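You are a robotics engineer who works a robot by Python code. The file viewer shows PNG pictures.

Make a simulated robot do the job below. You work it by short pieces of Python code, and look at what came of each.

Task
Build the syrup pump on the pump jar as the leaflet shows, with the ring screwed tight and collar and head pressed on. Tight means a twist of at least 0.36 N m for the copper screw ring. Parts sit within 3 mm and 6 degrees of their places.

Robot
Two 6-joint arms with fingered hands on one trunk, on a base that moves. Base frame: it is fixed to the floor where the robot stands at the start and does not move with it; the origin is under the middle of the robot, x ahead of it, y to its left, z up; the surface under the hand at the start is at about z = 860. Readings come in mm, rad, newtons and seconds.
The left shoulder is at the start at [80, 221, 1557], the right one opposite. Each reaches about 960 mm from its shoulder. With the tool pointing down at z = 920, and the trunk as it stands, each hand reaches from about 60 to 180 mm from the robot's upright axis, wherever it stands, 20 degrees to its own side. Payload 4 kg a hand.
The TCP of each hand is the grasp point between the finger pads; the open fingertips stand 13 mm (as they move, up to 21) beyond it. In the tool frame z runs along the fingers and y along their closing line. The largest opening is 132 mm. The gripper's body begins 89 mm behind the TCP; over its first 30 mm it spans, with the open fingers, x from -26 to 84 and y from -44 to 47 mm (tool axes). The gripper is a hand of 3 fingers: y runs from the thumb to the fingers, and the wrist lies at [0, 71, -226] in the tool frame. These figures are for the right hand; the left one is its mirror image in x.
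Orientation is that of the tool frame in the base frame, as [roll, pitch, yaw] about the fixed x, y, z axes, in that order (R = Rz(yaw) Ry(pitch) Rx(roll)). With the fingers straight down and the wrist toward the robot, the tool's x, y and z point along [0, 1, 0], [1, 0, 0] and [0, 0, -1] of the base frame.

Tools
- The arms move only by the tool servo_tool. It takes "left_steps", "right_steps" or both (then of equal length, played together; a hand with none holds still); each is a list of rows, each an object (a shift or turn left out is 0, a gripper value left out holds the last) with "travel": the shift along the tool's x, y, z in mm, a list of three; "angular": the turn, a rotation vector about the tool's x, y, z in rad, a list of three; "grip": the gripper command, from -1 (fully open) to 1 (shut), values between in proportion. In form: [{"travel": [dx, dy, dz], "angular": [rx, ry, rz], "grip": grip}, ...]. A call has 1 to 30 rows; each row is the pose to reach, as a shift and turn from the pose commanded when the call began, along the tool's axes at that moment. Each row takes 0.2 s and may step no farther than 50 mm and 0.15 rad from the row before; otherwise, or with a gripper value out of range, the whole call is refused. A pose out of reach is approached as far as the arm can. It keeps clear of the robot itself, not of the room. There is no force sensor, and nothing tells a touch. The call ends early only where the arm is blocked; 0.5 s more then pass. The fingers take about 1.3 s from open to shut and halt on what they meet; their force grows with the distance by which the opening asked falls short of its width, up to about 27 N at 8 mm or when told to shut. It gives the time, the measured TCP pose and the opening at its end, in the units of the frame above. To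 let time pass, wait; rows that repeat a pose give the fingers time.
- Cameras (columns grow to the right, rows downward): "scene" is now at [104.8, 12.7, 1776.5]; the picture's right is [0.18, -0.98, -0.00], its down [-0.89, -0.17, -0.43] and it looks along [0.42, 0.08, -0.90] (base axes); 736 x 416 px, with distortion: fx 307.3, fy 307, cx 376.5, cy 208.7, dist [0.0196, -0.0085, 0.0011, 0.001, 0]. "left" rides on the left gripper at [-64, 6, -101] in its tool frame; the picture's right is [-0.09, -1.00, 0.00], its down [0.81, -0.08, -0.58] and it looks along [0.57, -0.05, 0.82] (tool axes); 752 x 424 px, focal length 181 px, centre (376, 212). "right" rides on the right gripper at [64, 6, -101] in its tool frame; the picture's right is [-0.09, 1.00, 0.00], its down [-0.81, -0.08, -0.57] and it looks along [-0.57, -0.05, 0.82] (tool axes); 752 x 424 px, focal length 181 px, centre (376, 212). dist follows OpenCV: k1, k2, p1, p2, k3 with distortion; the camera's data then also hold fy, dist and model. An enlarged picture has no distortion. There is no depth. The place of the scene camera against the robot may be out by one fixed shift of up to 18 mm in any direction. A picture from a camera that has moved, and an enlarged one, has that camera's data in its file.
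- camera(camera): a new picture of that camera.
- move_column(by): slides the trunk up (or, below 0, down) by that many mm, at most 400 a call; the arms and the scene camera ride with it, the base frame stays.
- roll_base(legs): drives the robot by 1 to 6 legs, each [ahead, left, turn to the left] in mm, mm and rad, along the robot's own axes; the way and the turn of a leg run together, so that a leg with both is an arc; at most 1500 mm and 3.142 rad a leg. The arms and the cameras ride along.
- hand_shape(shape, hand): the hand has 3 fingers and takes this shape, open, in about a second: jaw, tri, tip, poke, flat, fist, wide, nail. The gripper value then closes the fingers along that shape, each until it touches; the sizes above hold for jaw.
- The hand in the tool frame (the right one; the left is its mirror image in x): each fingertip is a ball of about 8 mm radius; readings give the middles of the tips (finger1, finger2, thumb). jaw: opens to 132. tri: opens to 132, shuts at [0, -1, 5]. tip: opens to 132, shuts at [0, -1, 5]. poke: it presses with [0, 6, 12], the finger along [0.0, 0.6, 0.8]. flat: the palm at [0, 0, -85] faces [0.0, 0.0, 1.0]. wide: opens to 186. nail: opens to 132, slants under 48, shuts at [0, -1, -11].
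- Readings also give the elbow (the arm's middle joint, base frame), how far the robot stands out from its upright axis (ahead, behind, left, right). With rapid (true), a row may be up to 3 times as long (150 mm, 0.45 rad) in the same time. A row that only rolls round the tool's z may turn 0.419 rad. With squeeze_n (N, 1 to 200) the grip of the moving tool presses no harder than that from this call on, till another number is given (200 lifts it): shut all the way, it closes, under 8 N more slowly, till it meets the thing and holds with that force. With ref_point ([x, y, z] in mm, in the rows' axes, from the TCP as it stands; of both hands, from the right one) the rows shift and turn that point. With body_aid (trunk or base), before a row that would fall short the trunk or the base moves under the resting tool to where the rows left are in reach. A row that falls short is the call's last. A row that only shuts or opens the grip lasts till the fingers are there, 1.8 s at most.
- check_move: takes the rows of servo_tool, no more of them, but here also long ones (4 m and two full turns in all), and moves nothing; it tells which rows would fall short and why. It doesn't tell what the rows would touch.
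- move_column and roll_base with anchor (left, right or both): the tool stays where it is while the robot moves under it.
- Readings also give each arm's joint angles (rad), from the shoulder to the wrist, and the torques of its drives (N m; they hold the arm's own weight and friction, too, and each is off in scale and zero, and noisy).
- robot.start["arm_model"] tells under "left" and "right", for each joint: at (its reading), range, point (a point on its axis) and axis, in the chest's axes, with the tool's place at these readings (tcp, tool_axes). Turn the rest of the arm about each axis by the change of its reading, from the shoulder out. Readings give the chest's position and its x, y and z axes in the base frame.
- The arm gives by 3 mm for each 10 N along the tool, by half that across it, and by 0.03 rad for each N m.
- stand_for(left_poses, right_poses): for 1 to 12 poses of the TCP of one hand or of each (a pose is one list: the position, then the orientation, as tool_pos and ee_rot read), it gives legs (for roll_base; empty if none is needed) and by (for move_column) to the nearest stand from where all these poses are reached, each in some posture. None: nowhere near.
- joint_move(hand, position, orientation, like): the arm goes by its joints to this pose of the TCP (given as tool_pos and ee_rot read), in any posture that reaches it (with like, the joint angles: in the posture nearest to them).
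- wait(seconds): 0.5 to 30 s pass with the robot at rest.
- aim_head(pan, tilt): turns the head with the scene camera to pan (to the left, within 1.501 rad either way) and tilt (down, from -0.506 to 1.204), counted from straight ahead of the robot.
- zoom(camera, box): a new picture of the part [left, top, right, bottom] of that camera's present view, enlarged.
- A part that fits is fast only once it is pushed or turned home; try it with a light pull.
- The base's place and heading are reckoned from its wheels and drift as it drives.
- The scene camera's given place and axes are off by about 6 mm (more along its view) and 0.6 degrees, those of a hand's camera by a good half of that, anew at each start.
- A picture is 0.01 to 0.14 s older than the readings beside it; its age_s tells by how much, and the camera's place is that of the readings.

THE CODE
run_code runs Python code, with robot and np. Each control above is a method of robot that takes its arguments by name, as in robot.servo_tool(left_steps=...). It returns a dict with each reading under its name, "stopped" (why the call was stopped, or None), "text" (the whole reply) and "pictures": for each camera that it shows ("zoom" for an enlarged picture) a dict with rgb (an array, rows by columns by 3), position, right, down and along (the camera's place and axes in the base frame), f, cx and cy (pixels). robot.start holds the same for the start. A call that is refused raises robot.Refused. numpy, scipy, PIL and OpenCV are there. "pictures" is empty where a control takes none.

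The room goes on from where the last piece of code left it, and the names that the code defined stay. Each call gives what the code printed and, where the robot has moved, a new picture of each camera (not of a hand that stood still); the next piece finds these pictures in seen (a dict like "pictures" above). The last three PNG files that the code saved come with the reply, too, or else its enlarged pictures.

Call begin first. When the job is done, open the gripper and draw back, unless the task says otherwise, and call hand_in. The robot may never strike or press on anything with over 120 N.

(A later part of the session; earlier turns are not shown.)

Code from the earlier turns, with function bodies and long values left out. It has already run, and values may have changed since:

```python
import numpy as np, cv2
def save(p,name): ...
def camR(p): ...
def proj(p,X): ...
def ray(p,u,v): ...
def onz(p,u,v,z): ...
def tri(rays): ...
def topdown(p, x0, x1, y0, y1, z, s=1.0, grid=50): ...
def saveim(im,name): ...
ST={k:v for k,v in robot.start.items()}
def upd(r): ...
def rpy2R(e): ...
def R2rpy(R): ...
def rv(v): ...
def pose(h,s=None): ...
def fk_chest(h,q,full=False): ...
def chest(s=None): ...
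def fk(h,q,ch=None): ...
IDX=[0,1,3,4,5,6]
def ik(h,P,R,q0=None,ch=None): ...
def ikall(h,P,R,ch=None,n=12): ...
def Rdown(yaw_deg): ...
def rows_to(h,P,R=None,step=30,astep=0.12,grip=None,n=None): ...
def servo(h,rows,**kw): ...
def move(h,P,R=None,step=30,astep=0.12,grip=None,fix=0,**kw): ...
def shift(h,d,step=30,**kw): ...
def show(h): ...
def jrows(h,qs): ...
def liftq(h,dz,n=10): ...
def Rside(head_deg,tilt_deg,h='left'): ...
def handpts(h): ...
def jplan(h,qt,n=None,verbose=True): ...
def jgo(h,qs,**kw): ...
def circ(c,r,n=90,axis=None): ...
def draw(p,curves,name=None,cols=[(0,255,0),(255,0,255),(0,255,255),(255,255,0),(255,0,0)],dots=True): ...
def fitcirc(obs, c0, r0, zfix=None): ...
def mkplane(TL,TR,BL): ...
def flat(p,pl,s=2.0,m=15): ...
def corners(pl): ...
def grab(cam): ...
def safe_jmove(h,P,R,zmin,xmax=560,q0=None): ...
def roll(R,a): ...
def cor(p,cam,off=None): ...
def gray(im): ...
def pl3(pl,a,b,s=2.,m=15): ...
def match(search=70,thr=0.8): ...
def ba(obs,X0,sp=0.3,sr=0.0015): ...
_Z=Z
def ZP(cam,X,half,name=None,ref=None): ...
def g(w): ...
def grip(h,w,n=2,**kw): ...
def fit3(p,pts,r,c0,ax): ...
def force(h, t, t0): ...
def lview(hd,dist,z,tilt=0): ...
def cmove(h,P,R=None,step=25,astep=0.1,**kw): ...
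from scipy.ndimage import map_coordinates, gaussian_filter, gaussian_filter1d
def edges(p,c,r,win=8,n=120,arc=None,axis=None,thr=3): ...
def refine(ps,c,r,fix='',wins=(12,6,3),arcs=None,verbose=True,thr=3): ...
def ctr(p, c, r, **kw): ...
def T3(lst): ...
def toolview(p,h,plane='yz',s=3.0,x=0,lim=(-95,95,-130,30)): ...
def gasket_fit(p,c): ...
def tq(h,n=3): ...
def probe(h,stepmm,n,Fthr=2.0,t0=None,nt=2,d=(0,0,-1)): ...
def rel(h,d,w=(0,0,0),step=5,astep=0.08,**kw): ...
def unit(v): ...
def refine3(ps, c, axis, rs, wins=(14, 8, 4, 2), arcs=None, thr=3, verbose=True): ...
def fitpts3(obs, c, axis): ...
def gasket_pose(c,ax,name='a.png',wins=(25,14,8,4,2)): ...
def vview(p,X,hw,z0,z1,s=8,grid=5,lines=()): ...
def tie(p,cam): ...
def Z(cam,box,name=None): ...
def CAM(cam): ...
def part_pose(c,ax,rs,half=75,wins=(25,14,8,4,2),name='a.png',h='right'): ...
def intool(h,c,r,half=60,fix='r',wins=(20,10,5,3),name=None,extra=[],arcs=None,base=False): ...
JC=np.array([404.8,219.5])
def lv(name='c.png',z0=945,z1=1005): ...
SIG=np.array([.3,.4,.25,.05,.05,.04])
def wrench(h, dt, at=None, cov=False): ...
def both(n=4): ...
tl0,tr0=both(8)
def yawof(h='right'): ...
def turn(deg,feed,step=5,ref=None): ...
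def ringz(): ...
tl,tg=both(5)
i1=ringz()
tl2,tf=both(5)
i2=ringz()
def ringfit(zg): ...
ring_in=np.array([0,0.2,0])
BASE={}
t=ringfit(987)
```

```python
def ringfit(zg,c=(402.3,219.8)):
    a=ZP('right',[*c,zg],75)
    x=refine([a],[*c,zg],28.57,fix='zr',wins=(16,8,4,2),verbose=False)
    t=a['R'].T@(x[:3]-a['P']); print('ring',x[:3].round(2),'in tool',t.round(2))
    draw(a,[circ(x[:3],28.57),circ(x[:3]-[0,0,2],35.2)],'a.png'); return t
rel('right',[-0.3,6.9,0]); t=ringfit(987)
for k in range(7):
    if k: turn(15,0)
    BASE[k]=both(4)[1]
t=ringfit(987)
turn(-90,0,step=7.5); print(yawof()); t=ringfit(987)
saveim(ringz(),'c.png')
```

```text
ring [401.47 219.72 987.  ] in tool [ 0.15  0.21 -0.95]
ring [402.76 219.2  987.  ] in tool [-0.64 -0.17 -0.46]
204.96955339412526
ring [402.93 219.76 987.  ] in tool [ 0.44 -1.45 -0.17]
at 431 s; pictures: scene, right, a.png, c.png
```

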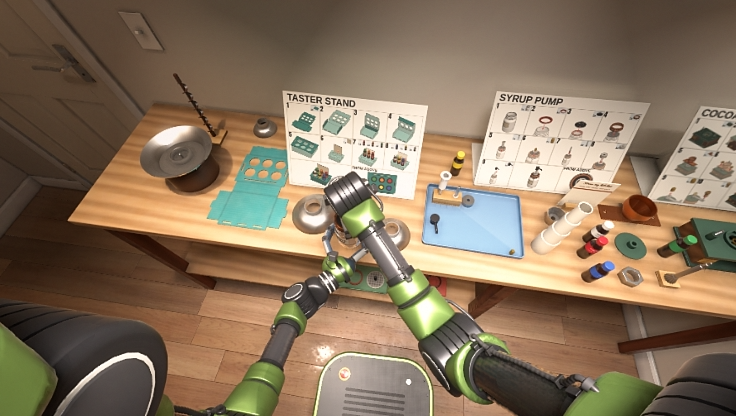

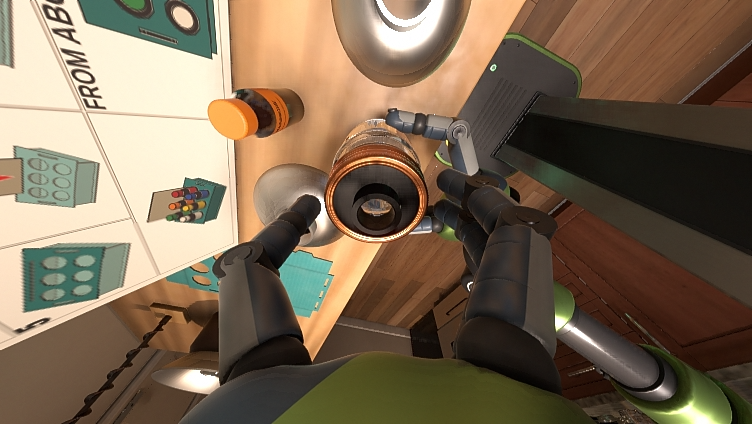

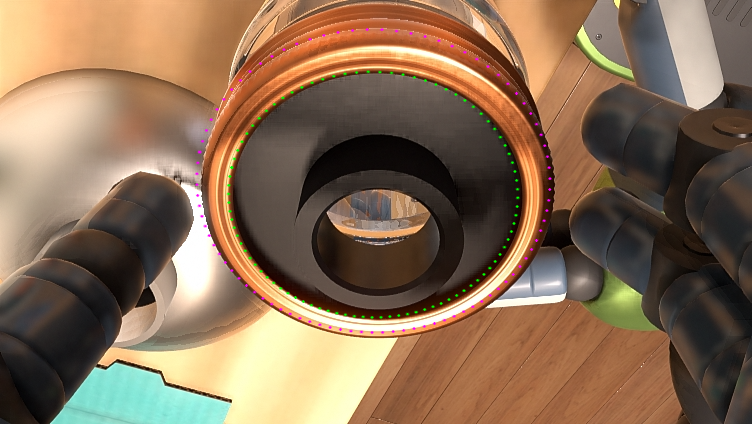

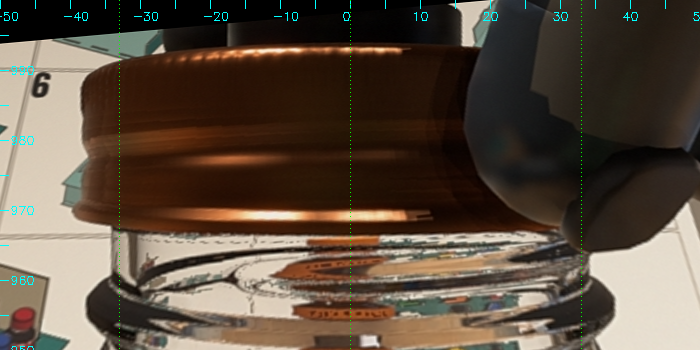

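```python
def stroke(sq=20,stop=0.5,feed=0.22,pre=0.8):
    grip('right',73,n=1); grip('right',0,n=2,squeeze_n=7); grip('right',0,n=2,squeeze_n=sq)
    rel('right',[0,0,pre])
    for k in range(7):
        if k: turn(15,feed)
        tl,tr=both(3); Wr=wrench('right',tr-BASE[k])
        print('yaw %.1f'%yawof(),ST['right_tool_pos'],'w',ST['right_gripper_width'],'right W',Wr.round(2),'left Mz',wrench('left',tl-tl0,[*JC,912]).round(2)[5])
        if Wr[5]>stop: break
    return k,Wr
rel('right',[0.2,-0.8,0])
k,Wr=stroke()
saveim(ringz(),'c.png'); ZP('right',[404,219,985],75,'a.png');
```

```text
right width 72.9 tips [[12.5, 43.6, 4.4], [-11.9, 43.9, 5.0], [-0.4, -46.5, 3.6]]
right width 65.4 tips [[12.0, 41.2, 4.7], [-11.5, 41.5, 4.6], [0.8, -41.3, 4.1]]
right width 63.4 tips [[12.2, 39.8, 4.9], [-11.9, 40.2, 4.9], [0.1, -41.1, 4.7]]
yaw 204.9 [402.3, 219.9, 985.6] w 63.4 right W [ 2.41  2.34  1.86 -0.19  0.25  0.07] left Mz -0.14
yaw 190.3 [401.5, 220.2, 985.5] w 59.4 right W [ 1.25  1.46  1.51 -0.05  0.06  0.05] left Mz -0.13
yaw 175.3 [401.4, 220.2, 985.2] w 59.4 right W [ 1.99  2.25  1.37 -0.28  0.24  0.05] left Mz -0.08
yaw 160.3 [402.5, 220.0, 985.2] w 59.4 right W [ 1.44 -0.11  2.28  0.14  0.02  0.09] left Mz -0.04
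yaw 145.4 [402.3, 219.9, 984.9] w 59.4 right W [-1.35 -1.98  4.66  0.39 -0.46  0.29] left Mz -0.12
yaw 130.1 [401.5, 220.3, 982.8] w 59.4 right W [ 0.01 -1.49  3.32  0.42 -0.34  0.2 ] left Mz -0.01
yaw 115.1 [401.9, 220.3, 982.5] w 59.5 right W [-1.54 -1.34  3.38  0.33 -0.3   0.21] left Mz -0.09
at 453 s; pictures: scene, right, c.png, a.png
```

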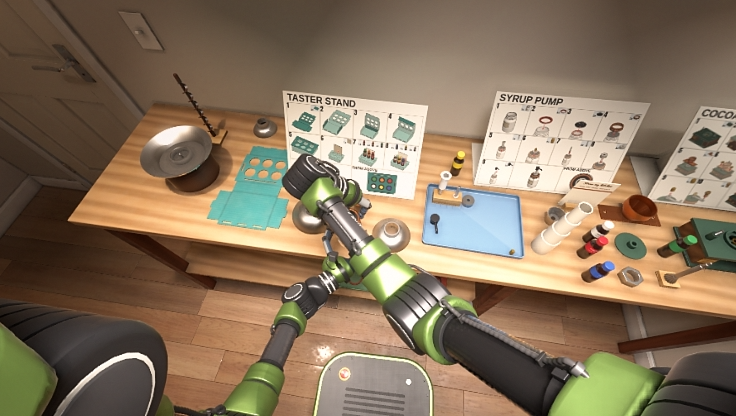

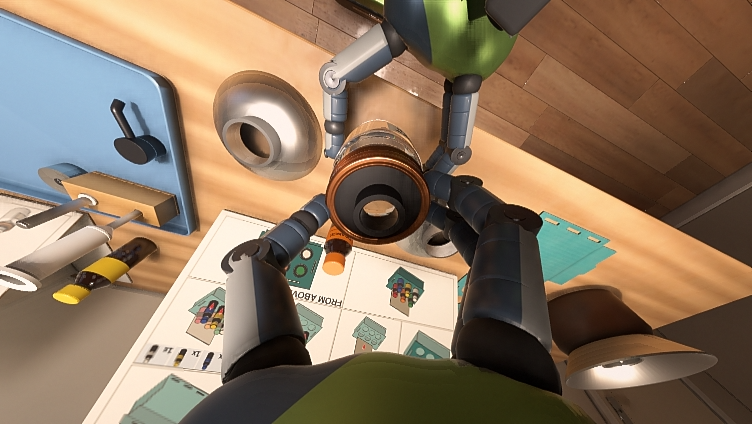

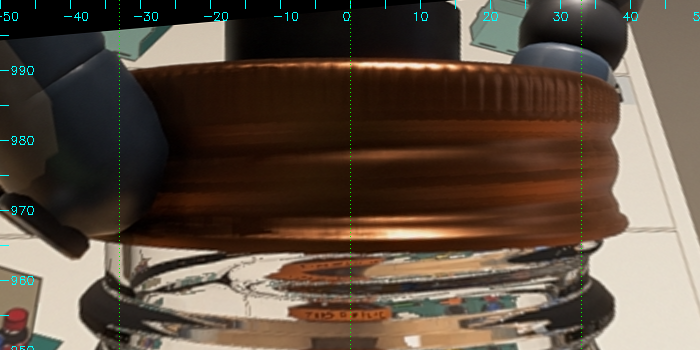

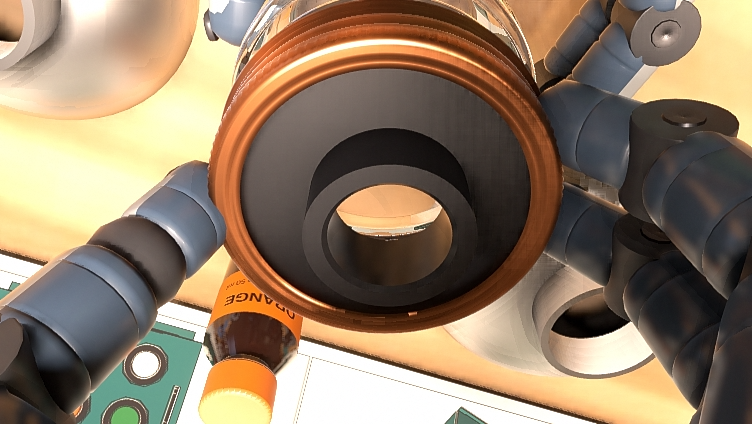

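```python
print(ST['right_fingertips'])
def release():
    tl,tg=both(5)
    servo('right',[{'grip':g(w)} for w in (64,68,72,78,80,80)]); tl2,tf=both(5); Wr=wrench('right',tg-tf)
    print('right W (gripped - free)',Wr.round(2),'left',wrench('left',tl-tl2,[*JC,912]).round(2)); return Wr
release()
rel('right',[0,0,-1.8])
turn(-(205-yawof()),0,step=7.5); print(yawof()); t=ringfit(985.3)
i1=ringz()
rel('right',[np.clip(t[0],-1,1)*0.7,np.clip(t[1]-0.3,-1,1)*0.7,0])
k,Wr=stroke(sq=20,pre=0.5)
print(ST['right_fingertips'])
saveim(np.concatenate([i1,ringz()],0),'c.png'); ZP('right',[404,219,985],75,'b.png');
```

```text
[[12.2, 38.5, 4.7], [-11.9, 38.4, 5.2], [0.1, -38.5, 3.1]]
right W (gripped - free) [-0.39 -0.64  2.79  0.21 -0.05  0.13] left [-0.47  1.   -0.21  0.01  0.01 -0.21]
205.02658603216466
ring [401.31 219.92 985.3 ] in tool [-0.97  1.26  0.13]
right width 73.1 tips [[12.0, 44.0, 5.3], [-12.8, 44.3, 6.6], [-0.4, -45.9, 3.6]]
right width 65.2 tips [[11.8, 41.4, 4.3], [-12.3, 40.0, 4.7], [-0.5, -42.3, 4.5]]
right width 60.7 tips [[11.9, 38.5, 5.2], [-11.0, 37.4, 4.4], [0.5, -40.6, 4.4]]
yaw 205.0 [400.4, 220.9, 984.9] w 60.8 right W [ 1.46  1.42 -1.26 -0.08  0.21  0.03] left Mz -0.06
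yaw 190.1 [401.2, 221.1, 985.7] w 60.8 right W [ 0.58  1.12 -1.6  -0.01  0.03  0.09] left Mz -0.26
yaw 175.2 [402.3, 220.6, 986.0] w 60.8 right W [ 2.71  1.4  -1.16 -0.48  0.47 -0.08] left Mz 0.13
yaw 160.1 [401.2, 221.6, 984.0] w 60.8 right W [ 1.73  0.54 -1.55 -0.22  0.25 -0.03] left Mz -0.27
yaw 145.0 [402.9, 220.0, 983.2] w 60.4 right W [-1.66 -1.38 -0.2   0.4  -0.37  0.22] left Mz -0.04
yaw 130.1 [402.6, 220.2, 983.1] w 60.4 right W [-0.32 -3.04 -0.31  0.14 -0.15  0.11] left Mz -0.15
yaw 114.9 [401.4, 220.6, 983.4] w 60.4 right W [ 0.87 -2.61  0.05 -0.08 -0.03  0.08] left Mz 0.01
[[12.2, 38.0, 5.6], [-11.0, 37.4, 4.4], [0.0, -39.5, 2.6]]
at 486 s; pictures: scene, a.png, c.png, b.png
```

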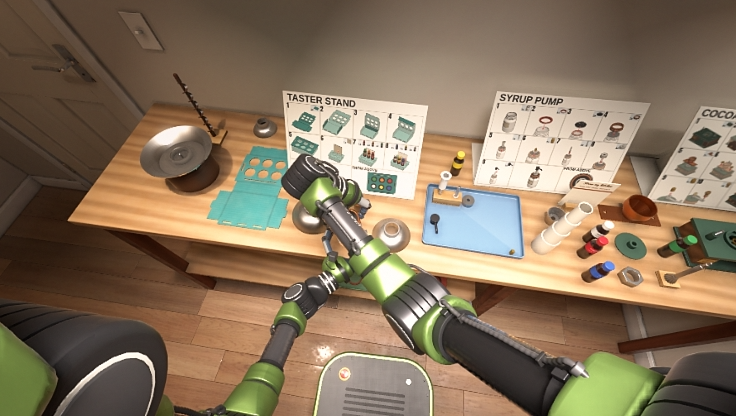

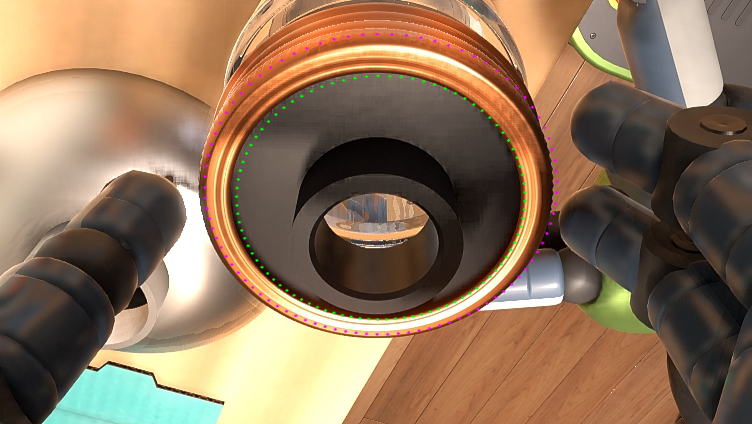

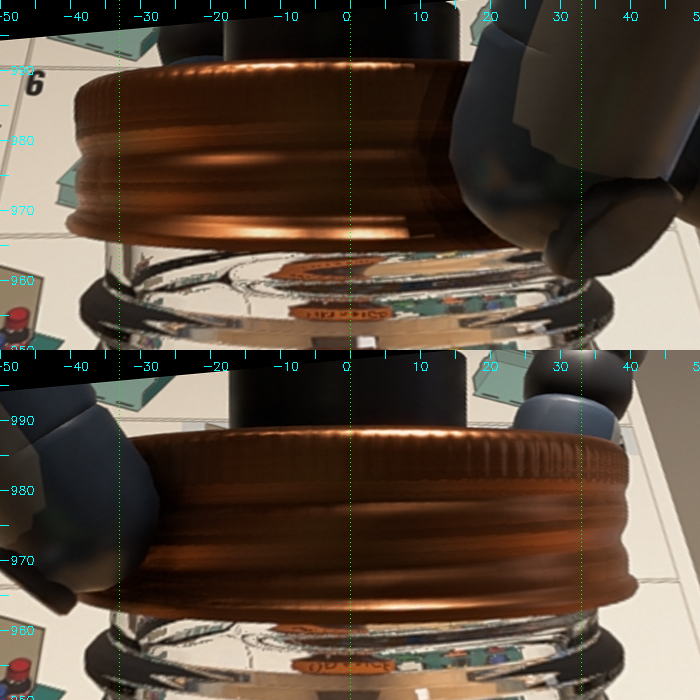

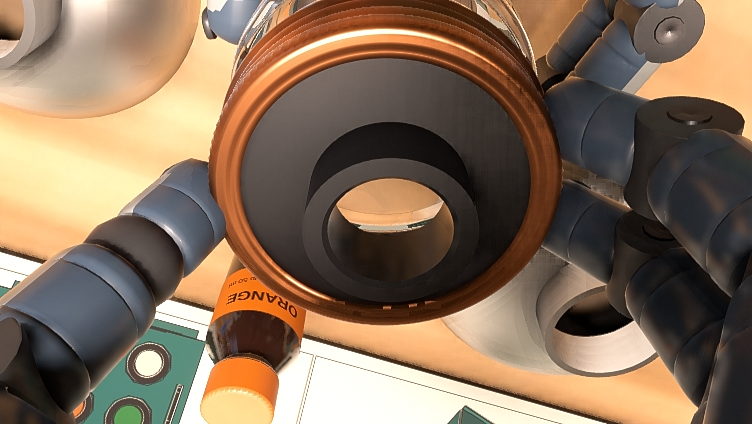

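```python
release()
turn(-(205-yawof()),0,step=7.5); print(yawof())
def ringfit(zg,c=(402.0,220.2)):
    a=ZP('right',[*c,zg],75)
    x=refine([a],[*c,zg-2],35.2,fix='zr',wins=(12,6,3,2),verbose=False,arcs=[[(0,359)]])
    x2=refine([a],[x[0],x[1],zg],28.57,fix='zr',wins=(8,4,2),verbose=False)
    t=a['R'].T@(x2[:3]-a['P']); print('ring',x[:3].round(2),x2[:3].round(2),'in tool',t.round(2))
    draw(a,[circ(x2[:3],28.57),circ(x[:3],35.2)],'a.png'); return t
t=ringfit(983.7)
Bk=np.array([BASE[k] for k in range(7)]); yk=205-15*np.arange(7)
CO=np.polyfit(yk-160,Bk,3)
def base_at(y): return np.array([np.polyval(CO[:,j],y-160) for j in range(7)])
def stroke2(sq=22,stop=0.55,stepdeg=6,feed=0.0175,grab=True):
    if grab: grip('right',73,n=1); grip('right',0,n=2,squeeze_n=7); grip('right',0,n=2,squeeze_n=sq)
    while True:
        tl,tr=both(3); Wr=wrench('right',tr-base_at(yawof()))
        print('yaw %.1f'%yawof(),ST['right_tool_pos'],'w',ST['right_gripper_width'],'right W',Wr.round(2),'left Mz',wrench('left',tl-tl0,[*JC,912]).round(2)[5])
        if Wr[5]>stop or yawof()<115+stepdeg-1: break
        turn(stepdeg,feed*stepdeg,step=3)
    return Wr
rel('right',[np.clip(t[0],-1,1)*0.5,np.clip(t[1]-0.3,-1,1)*0.5,0.3])
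i1=ringz(); Wr=stroke2()
saveim(np.concatenate([i1,ringz()],0),'c.png'); ZP('right',[404,219,985],75,'b.png');
```

```text
right W (gripped - free) [ 0.97 -2.47  0.41 -0.09 -0.    0.08] left [-0.52  2.37  0.7  -0.14 -0.11 -0.08]
204.96902711117787
ring [401.45 218.98 981.7 ] [401.6 219.1 983.7] in tool [2.08 0.5  0.87]
right width 71.9 tips [[12.0, 44.0, 4.8], [-11.9, 43.5, 4.6], [-0.1, -44.8, 4.1]]
right width 65.2 tips [[12.1, 40.8, 4.7], [-11.7, 40.6, 5.0], [0.2, -41.2, 3.5]]
right width 59.4 tips [[12.0, 39.8, 5.2], [-11.6, 39.4, 4.6], [0.3, -36.9, 3.6]]
yaw 205.0 [403.1, 221.0, 982.8] w 59.4 right W [ 0.91  0.62 -0.83 -0.04  0.08  0.05] left Mz 0.07
yaw 199.2 [403.0, 220.9, 982.8] w 59.4 right W [ 2.46  1.73 -1.2  -0.32  0.27  0.03] left Mz -0.06
yaw 193.3 [403.1, 221.3, 982.7] w 59.4 right W [ 1.1  -1.   -0.85  0.04  0.04  0.11] left Mz 0.04
yaw 187.3 [402.5, 221.3, 982.7] w 59.4 right W [ 3.29  0.31 -0.97 -0.38  0.19 -0.04] left Mz -0.16
yaw 181.4 [402.6, 219.6, 983.3] w 59.4 right W [ 2.56  1.24 -1.9  -0.34  0.26  0.01] left Mz -0.06
yaw 175.5 [402.6, 219.6, 983.2] w 59.4 right W [ 1.33 -1.07 -1.5   0.05 -0.07  0.13] left Mz -0.23
yaw 169.0 [402.5, 219.8, 983.1] w 59.4 right W [ 2.69 -0.78 -1.69 -0.19  0.04  0.05] left Mz -0.07
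yaw 163.3 [402.3, 220.0, 983.1] w 59.4 right W [ 1.88 -2.09 -1.7  -0.03 -0.08  0.13] left Mz -0.08
yaw 157.7 [401.4, 219.4, 984.8] w 61.2 right W [ 0.15 -1.65  3.24  0.12  0.24  0.2 ] left Mz -0.44
yaw 151.6 [401.4, 219.5, 985.0] w 64.1 right W [-1.24 -1.91  4.02  0.24  0.01  0.49] left Mz -0.98
yaw 145.8 [401.5, 219.9, 985.1] w 64.9 right W [-3.16 -3.35  5.46  0.48 -0.25  0.63] left Mz -1.26
at 524 s; pictures: scene, right, a.png, c.png, b.png
```

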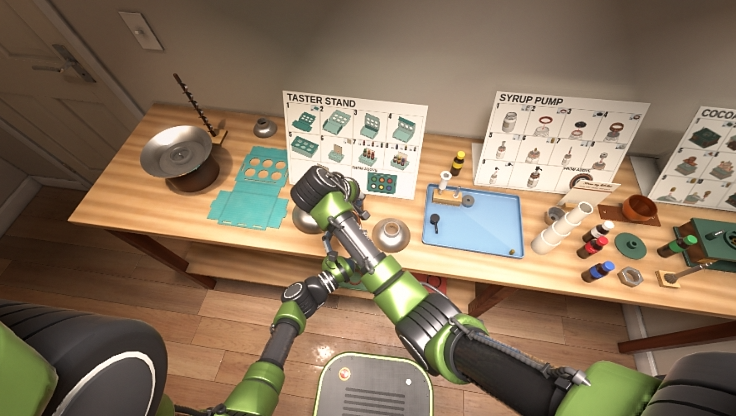

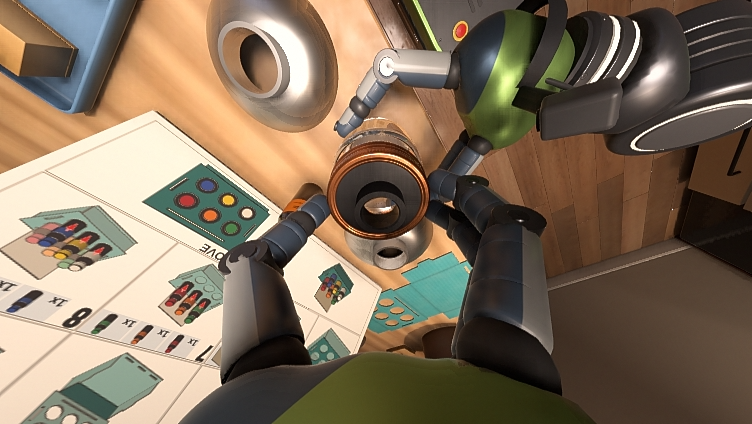

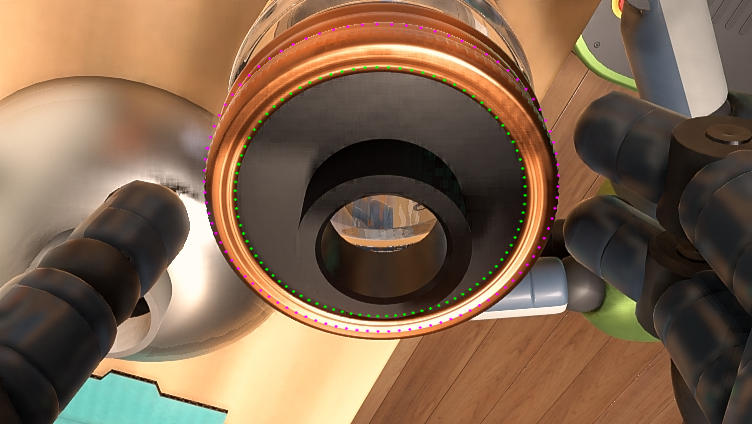

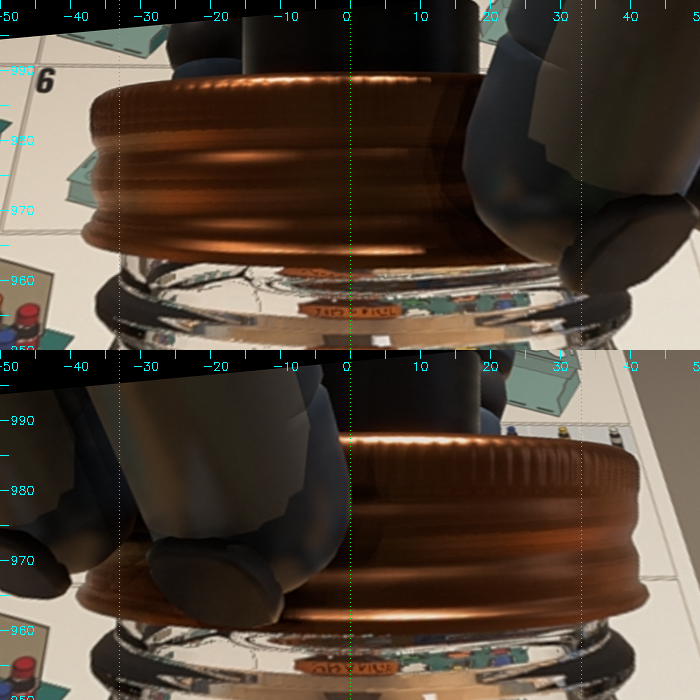

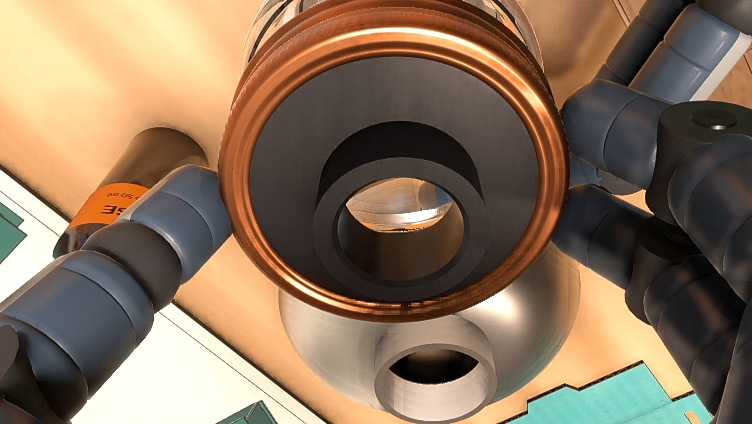

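```python
tlA,trA=both(16); print(ST['right_fingertips'],ST['left_fingertips'],ST['left_ee_rot'],ST['right_ee_rot'])
pA=Z('left',[250,100,500,300],'a.png')
servo('right',[{'grip':g(w)} for w in (64,68,72,78,80,80)]); tlB,trB=both(16); print(ST['left_ee_rot'],ST['right_ee_rot'])
print('right',wrench('right',trA-trB).round(2),(trA-trB).round(2)); print('left',wrench('left',tlA-tlB,[*JC,912]).round(2),(tlA-tlB).round(2),'left residual',wrench('left',tlB-tl0,[*JC,912]).round(2))
pB=Z('left',[250,100,500,300],'b.png')
saveim(ringz(),'c.png')
```

```text
[[11.7, 41.4, 5.3], [-11.2, 41.8, 5.2], [-0.6, -39.8, 2.7]] [[-12.1, 43.9, 5.0], [11.7, 44.7, 5.2], [0.1, -42.3, 3.5]] [-3.115, 1.533, 3.055] [3.137, 0.007, -2.173]
[-3.07, 1.532, 3.108] [3.14, 0.009, -2.177]
right [-2.09 -2.37  4.38  0.24 -0.05  0.37] [ 0.09 -0.94  0.14 -1.19  0.15  0.22  0.42]
left [ 2.53  3.33 -1.   -0.11 -0.15 -0.77] [-0.9  -1.12 -0.03 -0.16 -0.1  -0.18 -0.04] left residual [-0.26 -1.06 -0.98 -0.02 -0.04 -0.05]
at 543 s; pictures: scene, right, a.png, b.png, c.png
```

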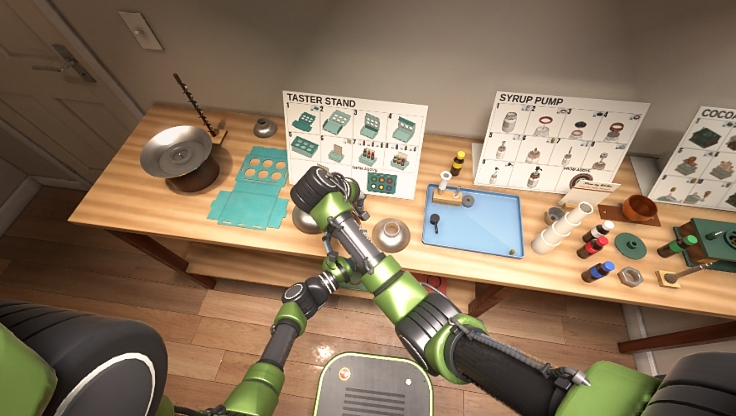

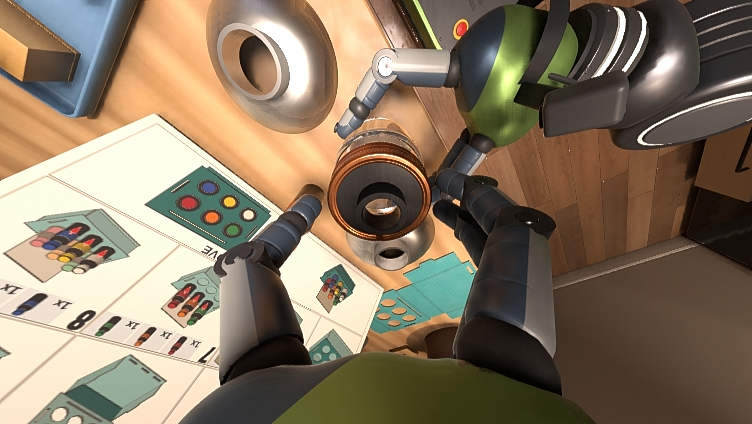

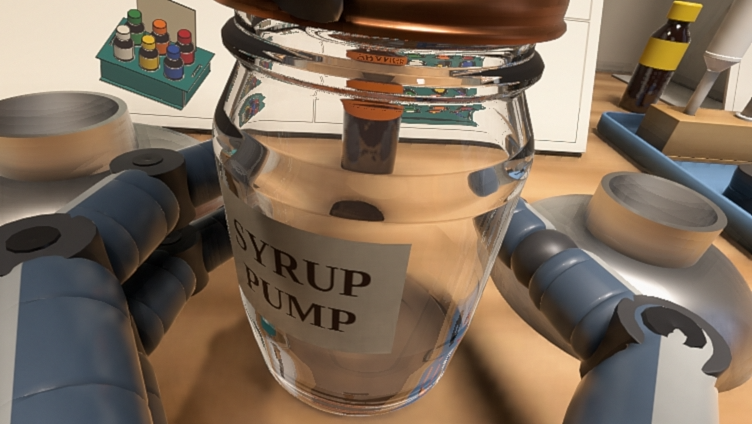

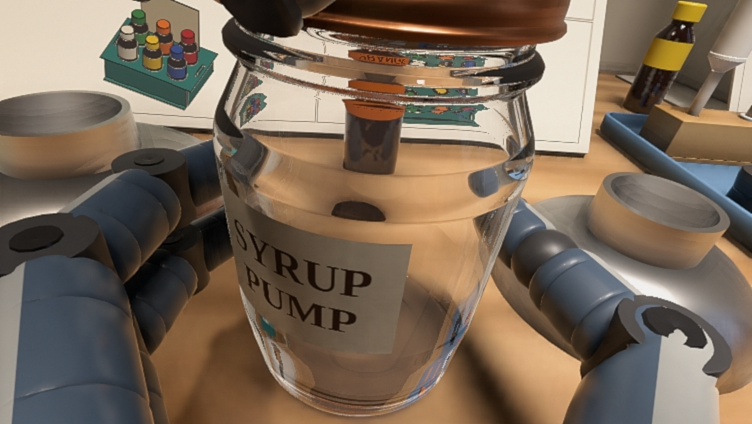

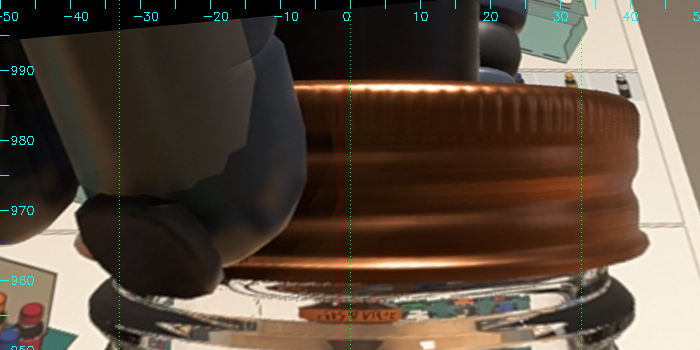

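```python
t=ringfit(982.5,c=(403,219))
rel('right',[np.clip(t[0],-2.5,2.5)*0.8,np.clip(t[1]-0.3,-2.5,2.5)*0.8,0])
turn(-(185-yawof()),0,step=7.5); t=ringfit(982.5,c=(403,219)); print(ST['right_tool_pos'])
```

```text
ring [402.33 219.66 980.5 ] [402.61 219.57 982.5 ] in tool [-1.05 -1.39  0.9 ]
ring [403.23 219.08 980.5 ] [403.4  219.04 982.5 ] in tool [-0.01 -1.72  0.52]
[402.1, 219.8, 983.4]
at 545 s; pictures: scene, right, a.png
```

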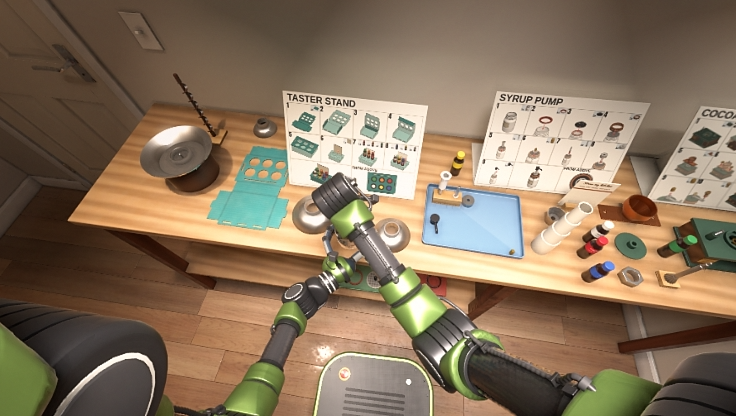

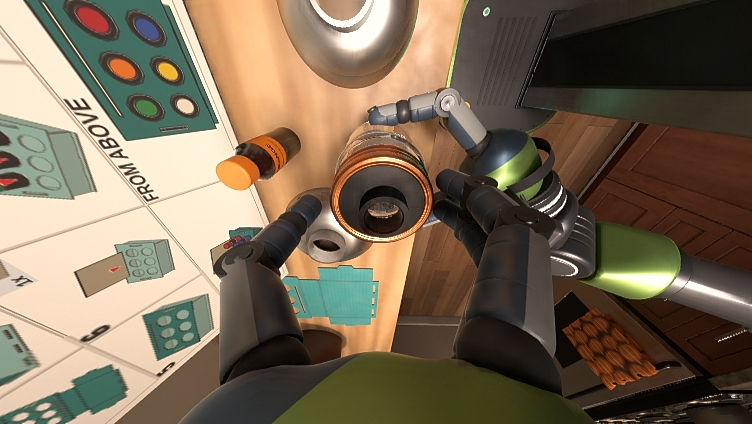

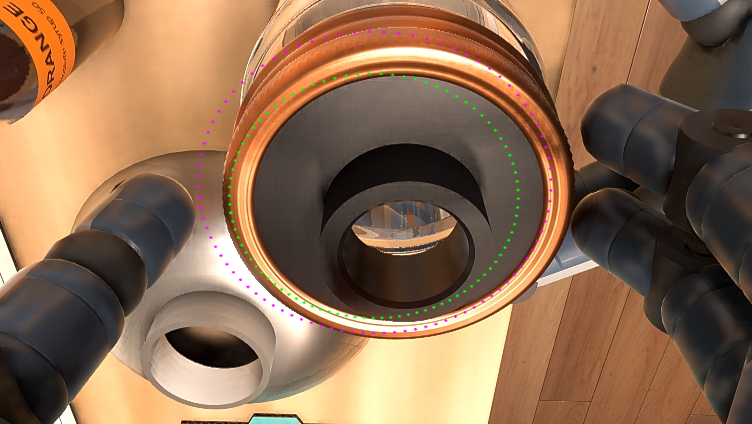

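```python
def coarse(p,c,rs,rng=8,st=0.4,axis=None,sig=1.5):
    im=gaussian_filter(np.asarray(p['rgb'],float),(sig,sig,0)); gy,gx=np.gradient(im,axis=(0,1))
    best=(-1,None)
    xs=np.arange(-rng,rng+.01,st); S=np.zeros((len(xs),len(xs)))
    for r,dz in rs:
        C=circ(np.array(c)+[0,0,dz],r,61,axis)[:-1]; uv=proj(p,C); T=np.roll(uv,-1,0)-np.roll(uv,1,0); N=np.c_[T[:,1],-T[:,0]]; N/=np.linalg.norm(N,axis=1)[:,None]
        D=np.array([[a,b,0] for a in xs for b in xs]); U=proj(p,(D[:,None]+C[None]).reshape(-1,3))-.5
        G=np.stack([map_coordinates(gx[...,k],[U[:,1],U[:,0]],order=1).reshape(len(D),-1)*N[:,0]+map_coordinates(gy[...,k],[U[:,1],U[:,0]],order=1).reshape(len(D),-1)*N[:,1] for k in range(3)],-1)
        S+=np.sqrt(np.linalg.norm(G,axis=-1)).mean(1).reshape(S.shape)
    i,j=np.unravel_index(S.argmax(),S.shape); return np.array(c,float)+[xs[i],xs[j],0]
def ringfit(zg,c=(400,219.5)):
    a=ZP('right',[*c,zg],80)
    c1=coarse(a,[*c,zg],[(28.57,0),(15.9,996.4-zg),(12.4,996.4-zg)])
    x2=refine([a],c1,28.57,fix='zr',wins=(4,2),verbose=False)
    t=a['R'].T@(x2[:3]-a['P']); print('ring',c1.round(2),x2[:3].round(2),'in tool',t.round(2))
    draw(a,[circ(x2[:3],28.57),circ(x2[:3]-[0,0,2],35.2),circ([*x2[:2],996.4],15.9)],'a.png'); ringfit.c=x2[:3]; return t
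t=ringfit(982.5)
rel('right',[t[0],t[1]-0.3,0]); t=ringfit(982.5)
sc=ZP('left',[400,220,915],150); saveim(vview(sc,ringfit.c,55,850,1000,5,lines=(37,40)),'b.png')
```

```text
ring [397.6 219.9 982.5] [397.53 220.06 982.5 ] in tool [-1.52  4.04  0.55]
ring [397.2 221.1 982.5] [397.24 221.43 982.5 ] in tool [-0.56  0.25  0.64]
at 546 s; pictures: scene, right, a.png, b.png
```

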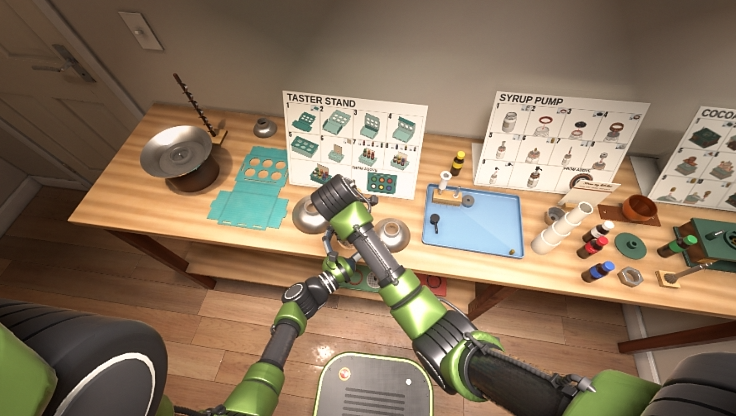

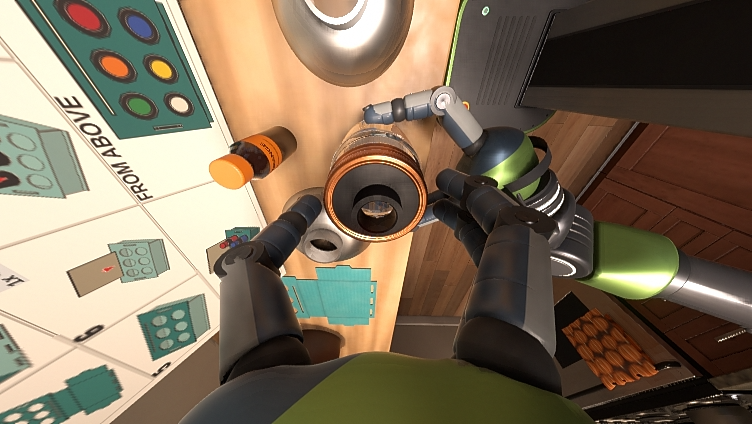

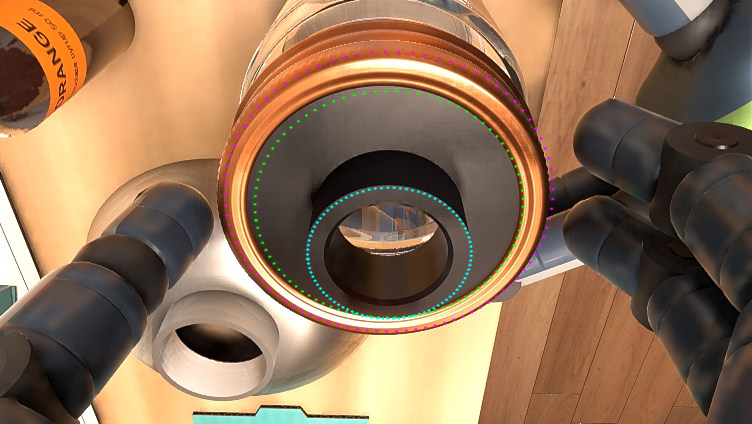

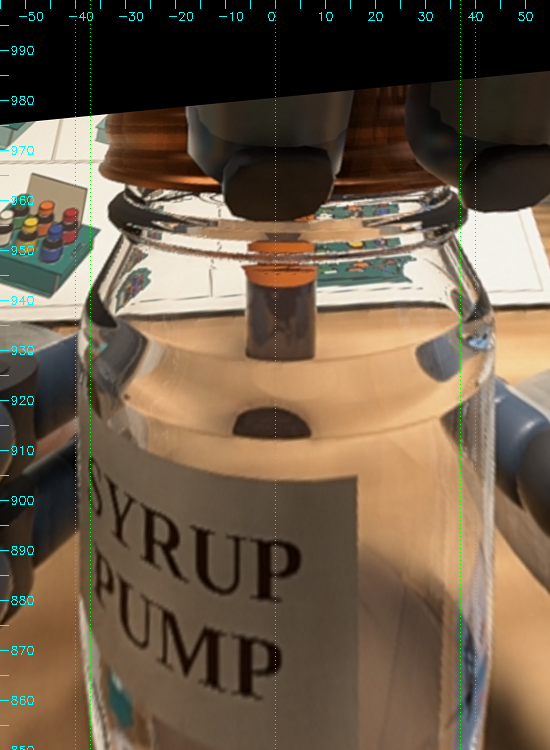

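```python
rel('right',[0,-0.7,0.3]); JC=np.array([398.5,220.3])
tlF,trF=both(10); y0=yawof(); dB=trF-base_at(y0); print(dB)
grip('right',73,n=1); grip('right',0,n=2,squeeze_n=7); grip('right',0,n=2,squeeze_n=200)
IM=[]
for k in range(8):
    if k: turn(3.5,0.0,step=2)
    tl,tr=both(4); Wr=wrench('right',tr-base_at(yawof())-dB); Wl=wrench('left',tl-tlF,[*JC,912])
    print('yaw %.1f'%yawof(),ST['right_tool_pos'],'w',ST['right_gripper_width'],ST['left_gripper_width'],'right W',Wr.round(2),'left W',Wl.round(2))
    IM.append(_Z('left',[290,30,490,260])['rgb'][:,180:560])
    if Wr[5]>0.7: break
saveim(np.concatenate([IM[0],IM[len(IM)//2],IM[-1]],1).astype(np.uint8),'c.png')
```

```text
[-0.023 -0.184  0.072  0.098 -0.026 -0.005  0.039]
right width 72.7 tips [[12.3, 44.0, 5.1], [-12.3, 44.4, 5.1], [-0.1, -44.7, 4.4]]
right width 65.5 tips [[12.7, 41.3, 4.7], [-12.3, 41.1, 5.2], [0.3, -42.2, 3.6]]
right width 62.9 tips [[12.7, 41.3, 4.7], [-12.6, 39.9, 4.8], [0.4, -40.7, 3.5]]
yaw 184.6 [400.2, 222.0, 981.5] w 62.9 68.6 right W [ 0.48 -0.02 -1.07  0.05  0.04  0.05] left W [-0.92 -0.02  1.39  0.07  0.1  -0.04]
yaw 182.0 [400.3, 222.4, 981.7] w 62.9 68.6 right W [ 0.86 -0.14 -3.24 -0.16  0.19  0.25] left W [-0.77  1.22  2.85  0.08  0.24 -0.47]
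yaw 178.6 [400.1, 221.2, 982.7] w 62.9 68.6 right W [-1.   -1.93 -3.64  0.05  0.02  0.48] left W [-0.01  1.55  3.2   0.01  0.2  -0.48]
yaw 175.5 [399.9, 220.6, 981.6] w 62.9 68.6 right W [-1.18 -1.37 -4.01  0.16 -0.2   0.67] left W [ 0.31  0.73  2.66  0.01  0.05 -0.69]
yaw 171.8 [399.5, 221.9, 984.2] w 62.7 68.8 right W [-3.1  -1.93  1.04  0.22 -0.13  0.66] left W [ 2.67  1.85  1.25 -0.08 -0.16 -0.91]
yaw 168.3 [398.5, 222.2, 986.2] w 63.7 68.9 right W [-1.23  0.83  3.32 -0.02  0.06  0.57] left W [ 2.67  1.17  0.26 -0.06 -0.16 -0.98]
yaw 163.9 [400.1, 223.7, 985.3] w 63.4 68.0 right W [0.9  3.59 7.44 0.18 0.05 0.11] left W [ 0.13 -3.84 -0.54 -0.04 -0.15 -0.16]
yaw 160.9 [399.5, 223.5, 985.4] w 63.5 68.1 right W [ 0.53  2.66  3.43  0.46 -0.18  0.58] left W [ 0.09 -2.99  0.65  0.11 -0.1  -0.87]
at 577 s; pictures: scene, right, c.png
```

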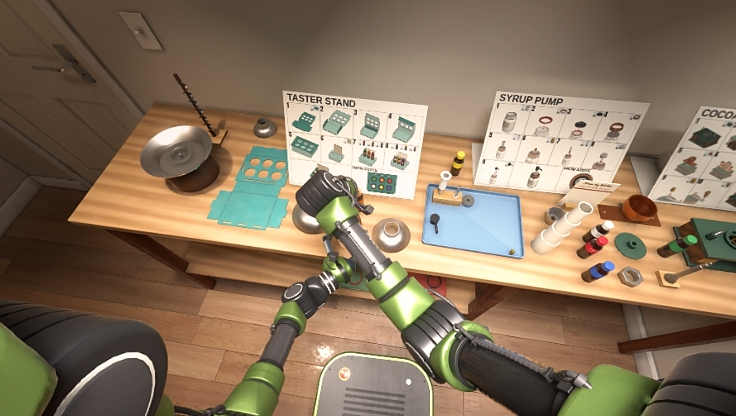

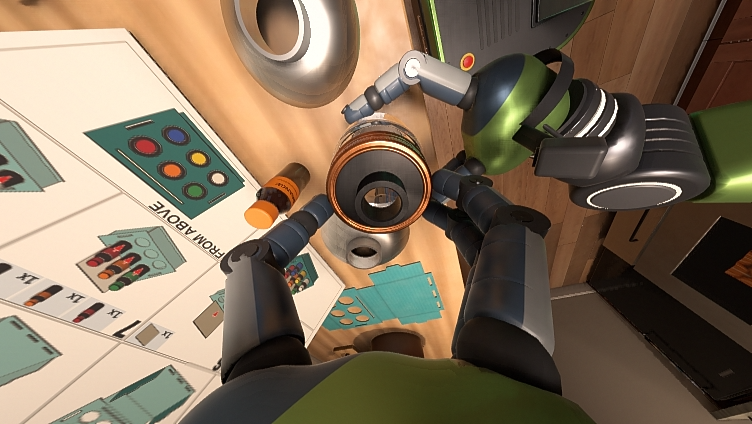

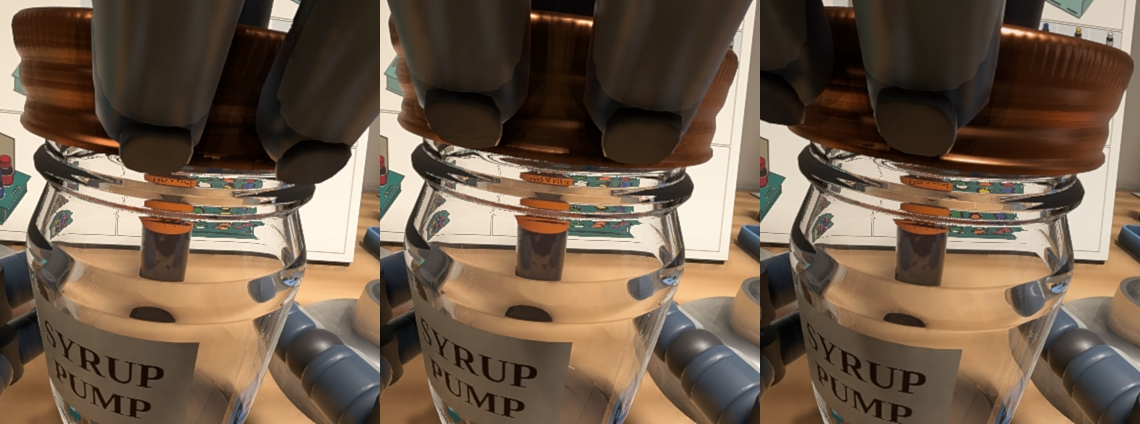

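```python
turn(-3,0,step=1.5)
servo('right',[{'grip':g(w)} for w in (64,67,70,74,80,86,90,90)])
shift('right',[0,0,45],step=6); show('right')
a=ZP('right',[399,220,985],85); c1=coarse(a,[399,220,982.5],[(15.9,14),(12.4,14)],rng=12)
c,ax=refine3([a],c1,[0,0,1],[(28.8,0),(15.9,14),(12.4,14)],wins=(10,6,4,2))
draw(a,[circ(c,28.8,axis=ax),circ(c+14*ax,15.9,axis=ax)],'a.png')
sc=ZP('left',[400,220,925],190); saveim(vview(sc,[399,220],55,850,1000,5,lines=(37,40)),'b.png')
print(ST['left_fingertips'],wrench('left',both(4)[0]-tl0,[*JC,912]))
```

```text
right pos [ 399.5  221.6 1025.3] rpy [ 3.139  0.002 -1.866] w 89.0 q [-0.801, 0.374, 0.0, 1.581, -0.606, -1.583, -2.169] tq [0.69, 15.7, 0.37, 6.49, -0.12, -0.17, 0.23]
  c [396.36 218.96 983.53] axis [-0.025  0.002  1.   ] tilt 1.4 med 0.058
[[-11.7, 41.9, 4.4], [11.5, 42.5, 4.0], [-0.1, -42.8, 4.6]] [-0.317 -1.402 -0.669 -0.044 -0.02   0.005]
at 585 s; pictures: scene, right, a.png, b.png
```

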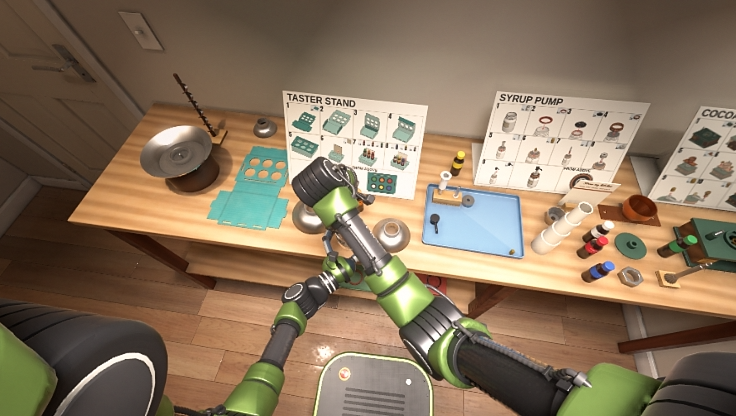

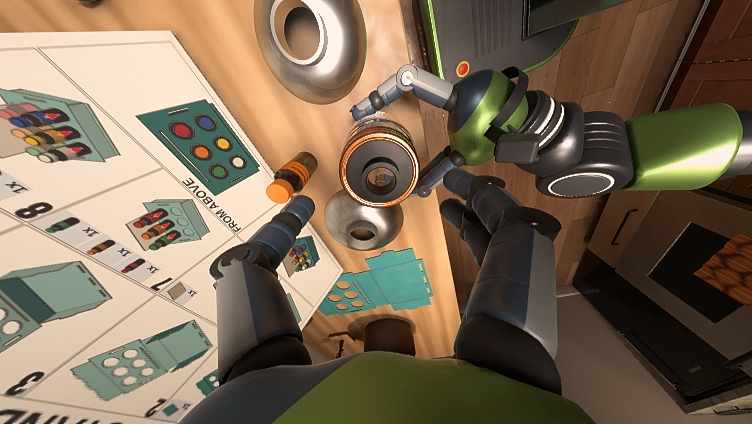

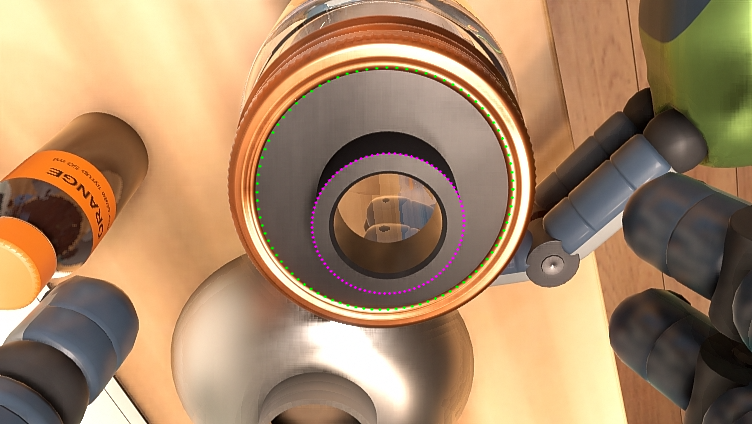

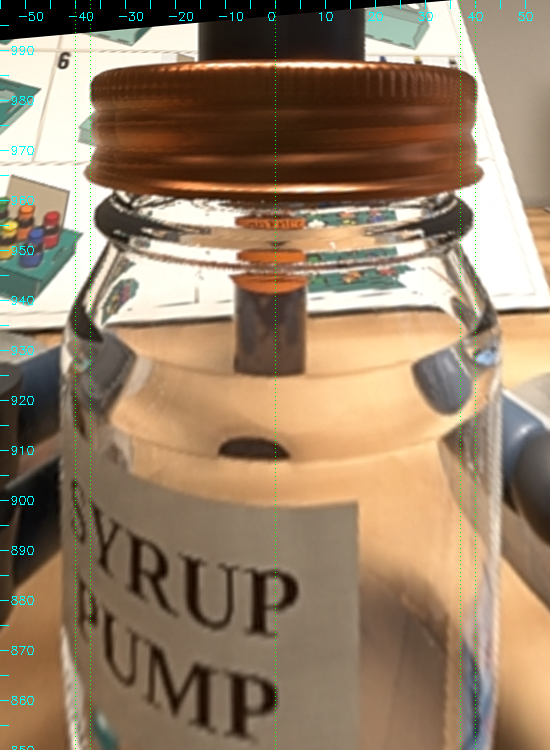

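```python
servo('left',[{'grip':g(w)} for w in (68,70,72,74,76,80,86,95,108,108)])
W=np.array([398,219.]); P,R=pose('left'); cmove('left',P-R[:,2]*105,R,step=12)
P,R=lview(-4,108,975,0); cmove('left',P,R,step=12); show('left')
def bossfit(c=(398,219),name='a.png'):
    a=ZP('right',[*c,990],85); c1=coarse(a,[*c,982.4],[(15.9,14),(12.4,14)],rng=10)
    x=refine([a],c1+[0,0,14],12.4,fix='zr',wins=(4,2),verbose=False); print('boss',x[:3].round(2),'in tool',(a['R'].T@(x[:3]-a['P'])).round(2))
    draw(a,[circ(x[:3],12.4),circ(x[:3],15.9),circ(x[:3]-[0,0,14],28.8)],name); return x[:3]
B=bossfit()
pl=ZP('left',[*B[:2],985],85); saveim(vview(pl,B,50,945,1010,9,lines=(16,35)),'b.png')
pb=ZP('left',[571,-50,930],170); saveim(vview(pb,[571,-50],35,855,1000,7,lines=(11,)),'c.png')
```

```text
left pos [290.9 227.1 975.3] rpy [-1.417  1.569 -1.492] w 107.4 q [-0.093, -0.635, 0.0, 1.71, 2.103, -0.82, -0.71] tq [-0.52, -4.69, -0.15, 7.28, 0.64, -0.44, -0.23]
boss [396.33 219.52 996.4 ] in tool [ 3.05  3.3  30.2 ]
at 593 s; pictures: scene, left, a.png, b.png, c.png
```

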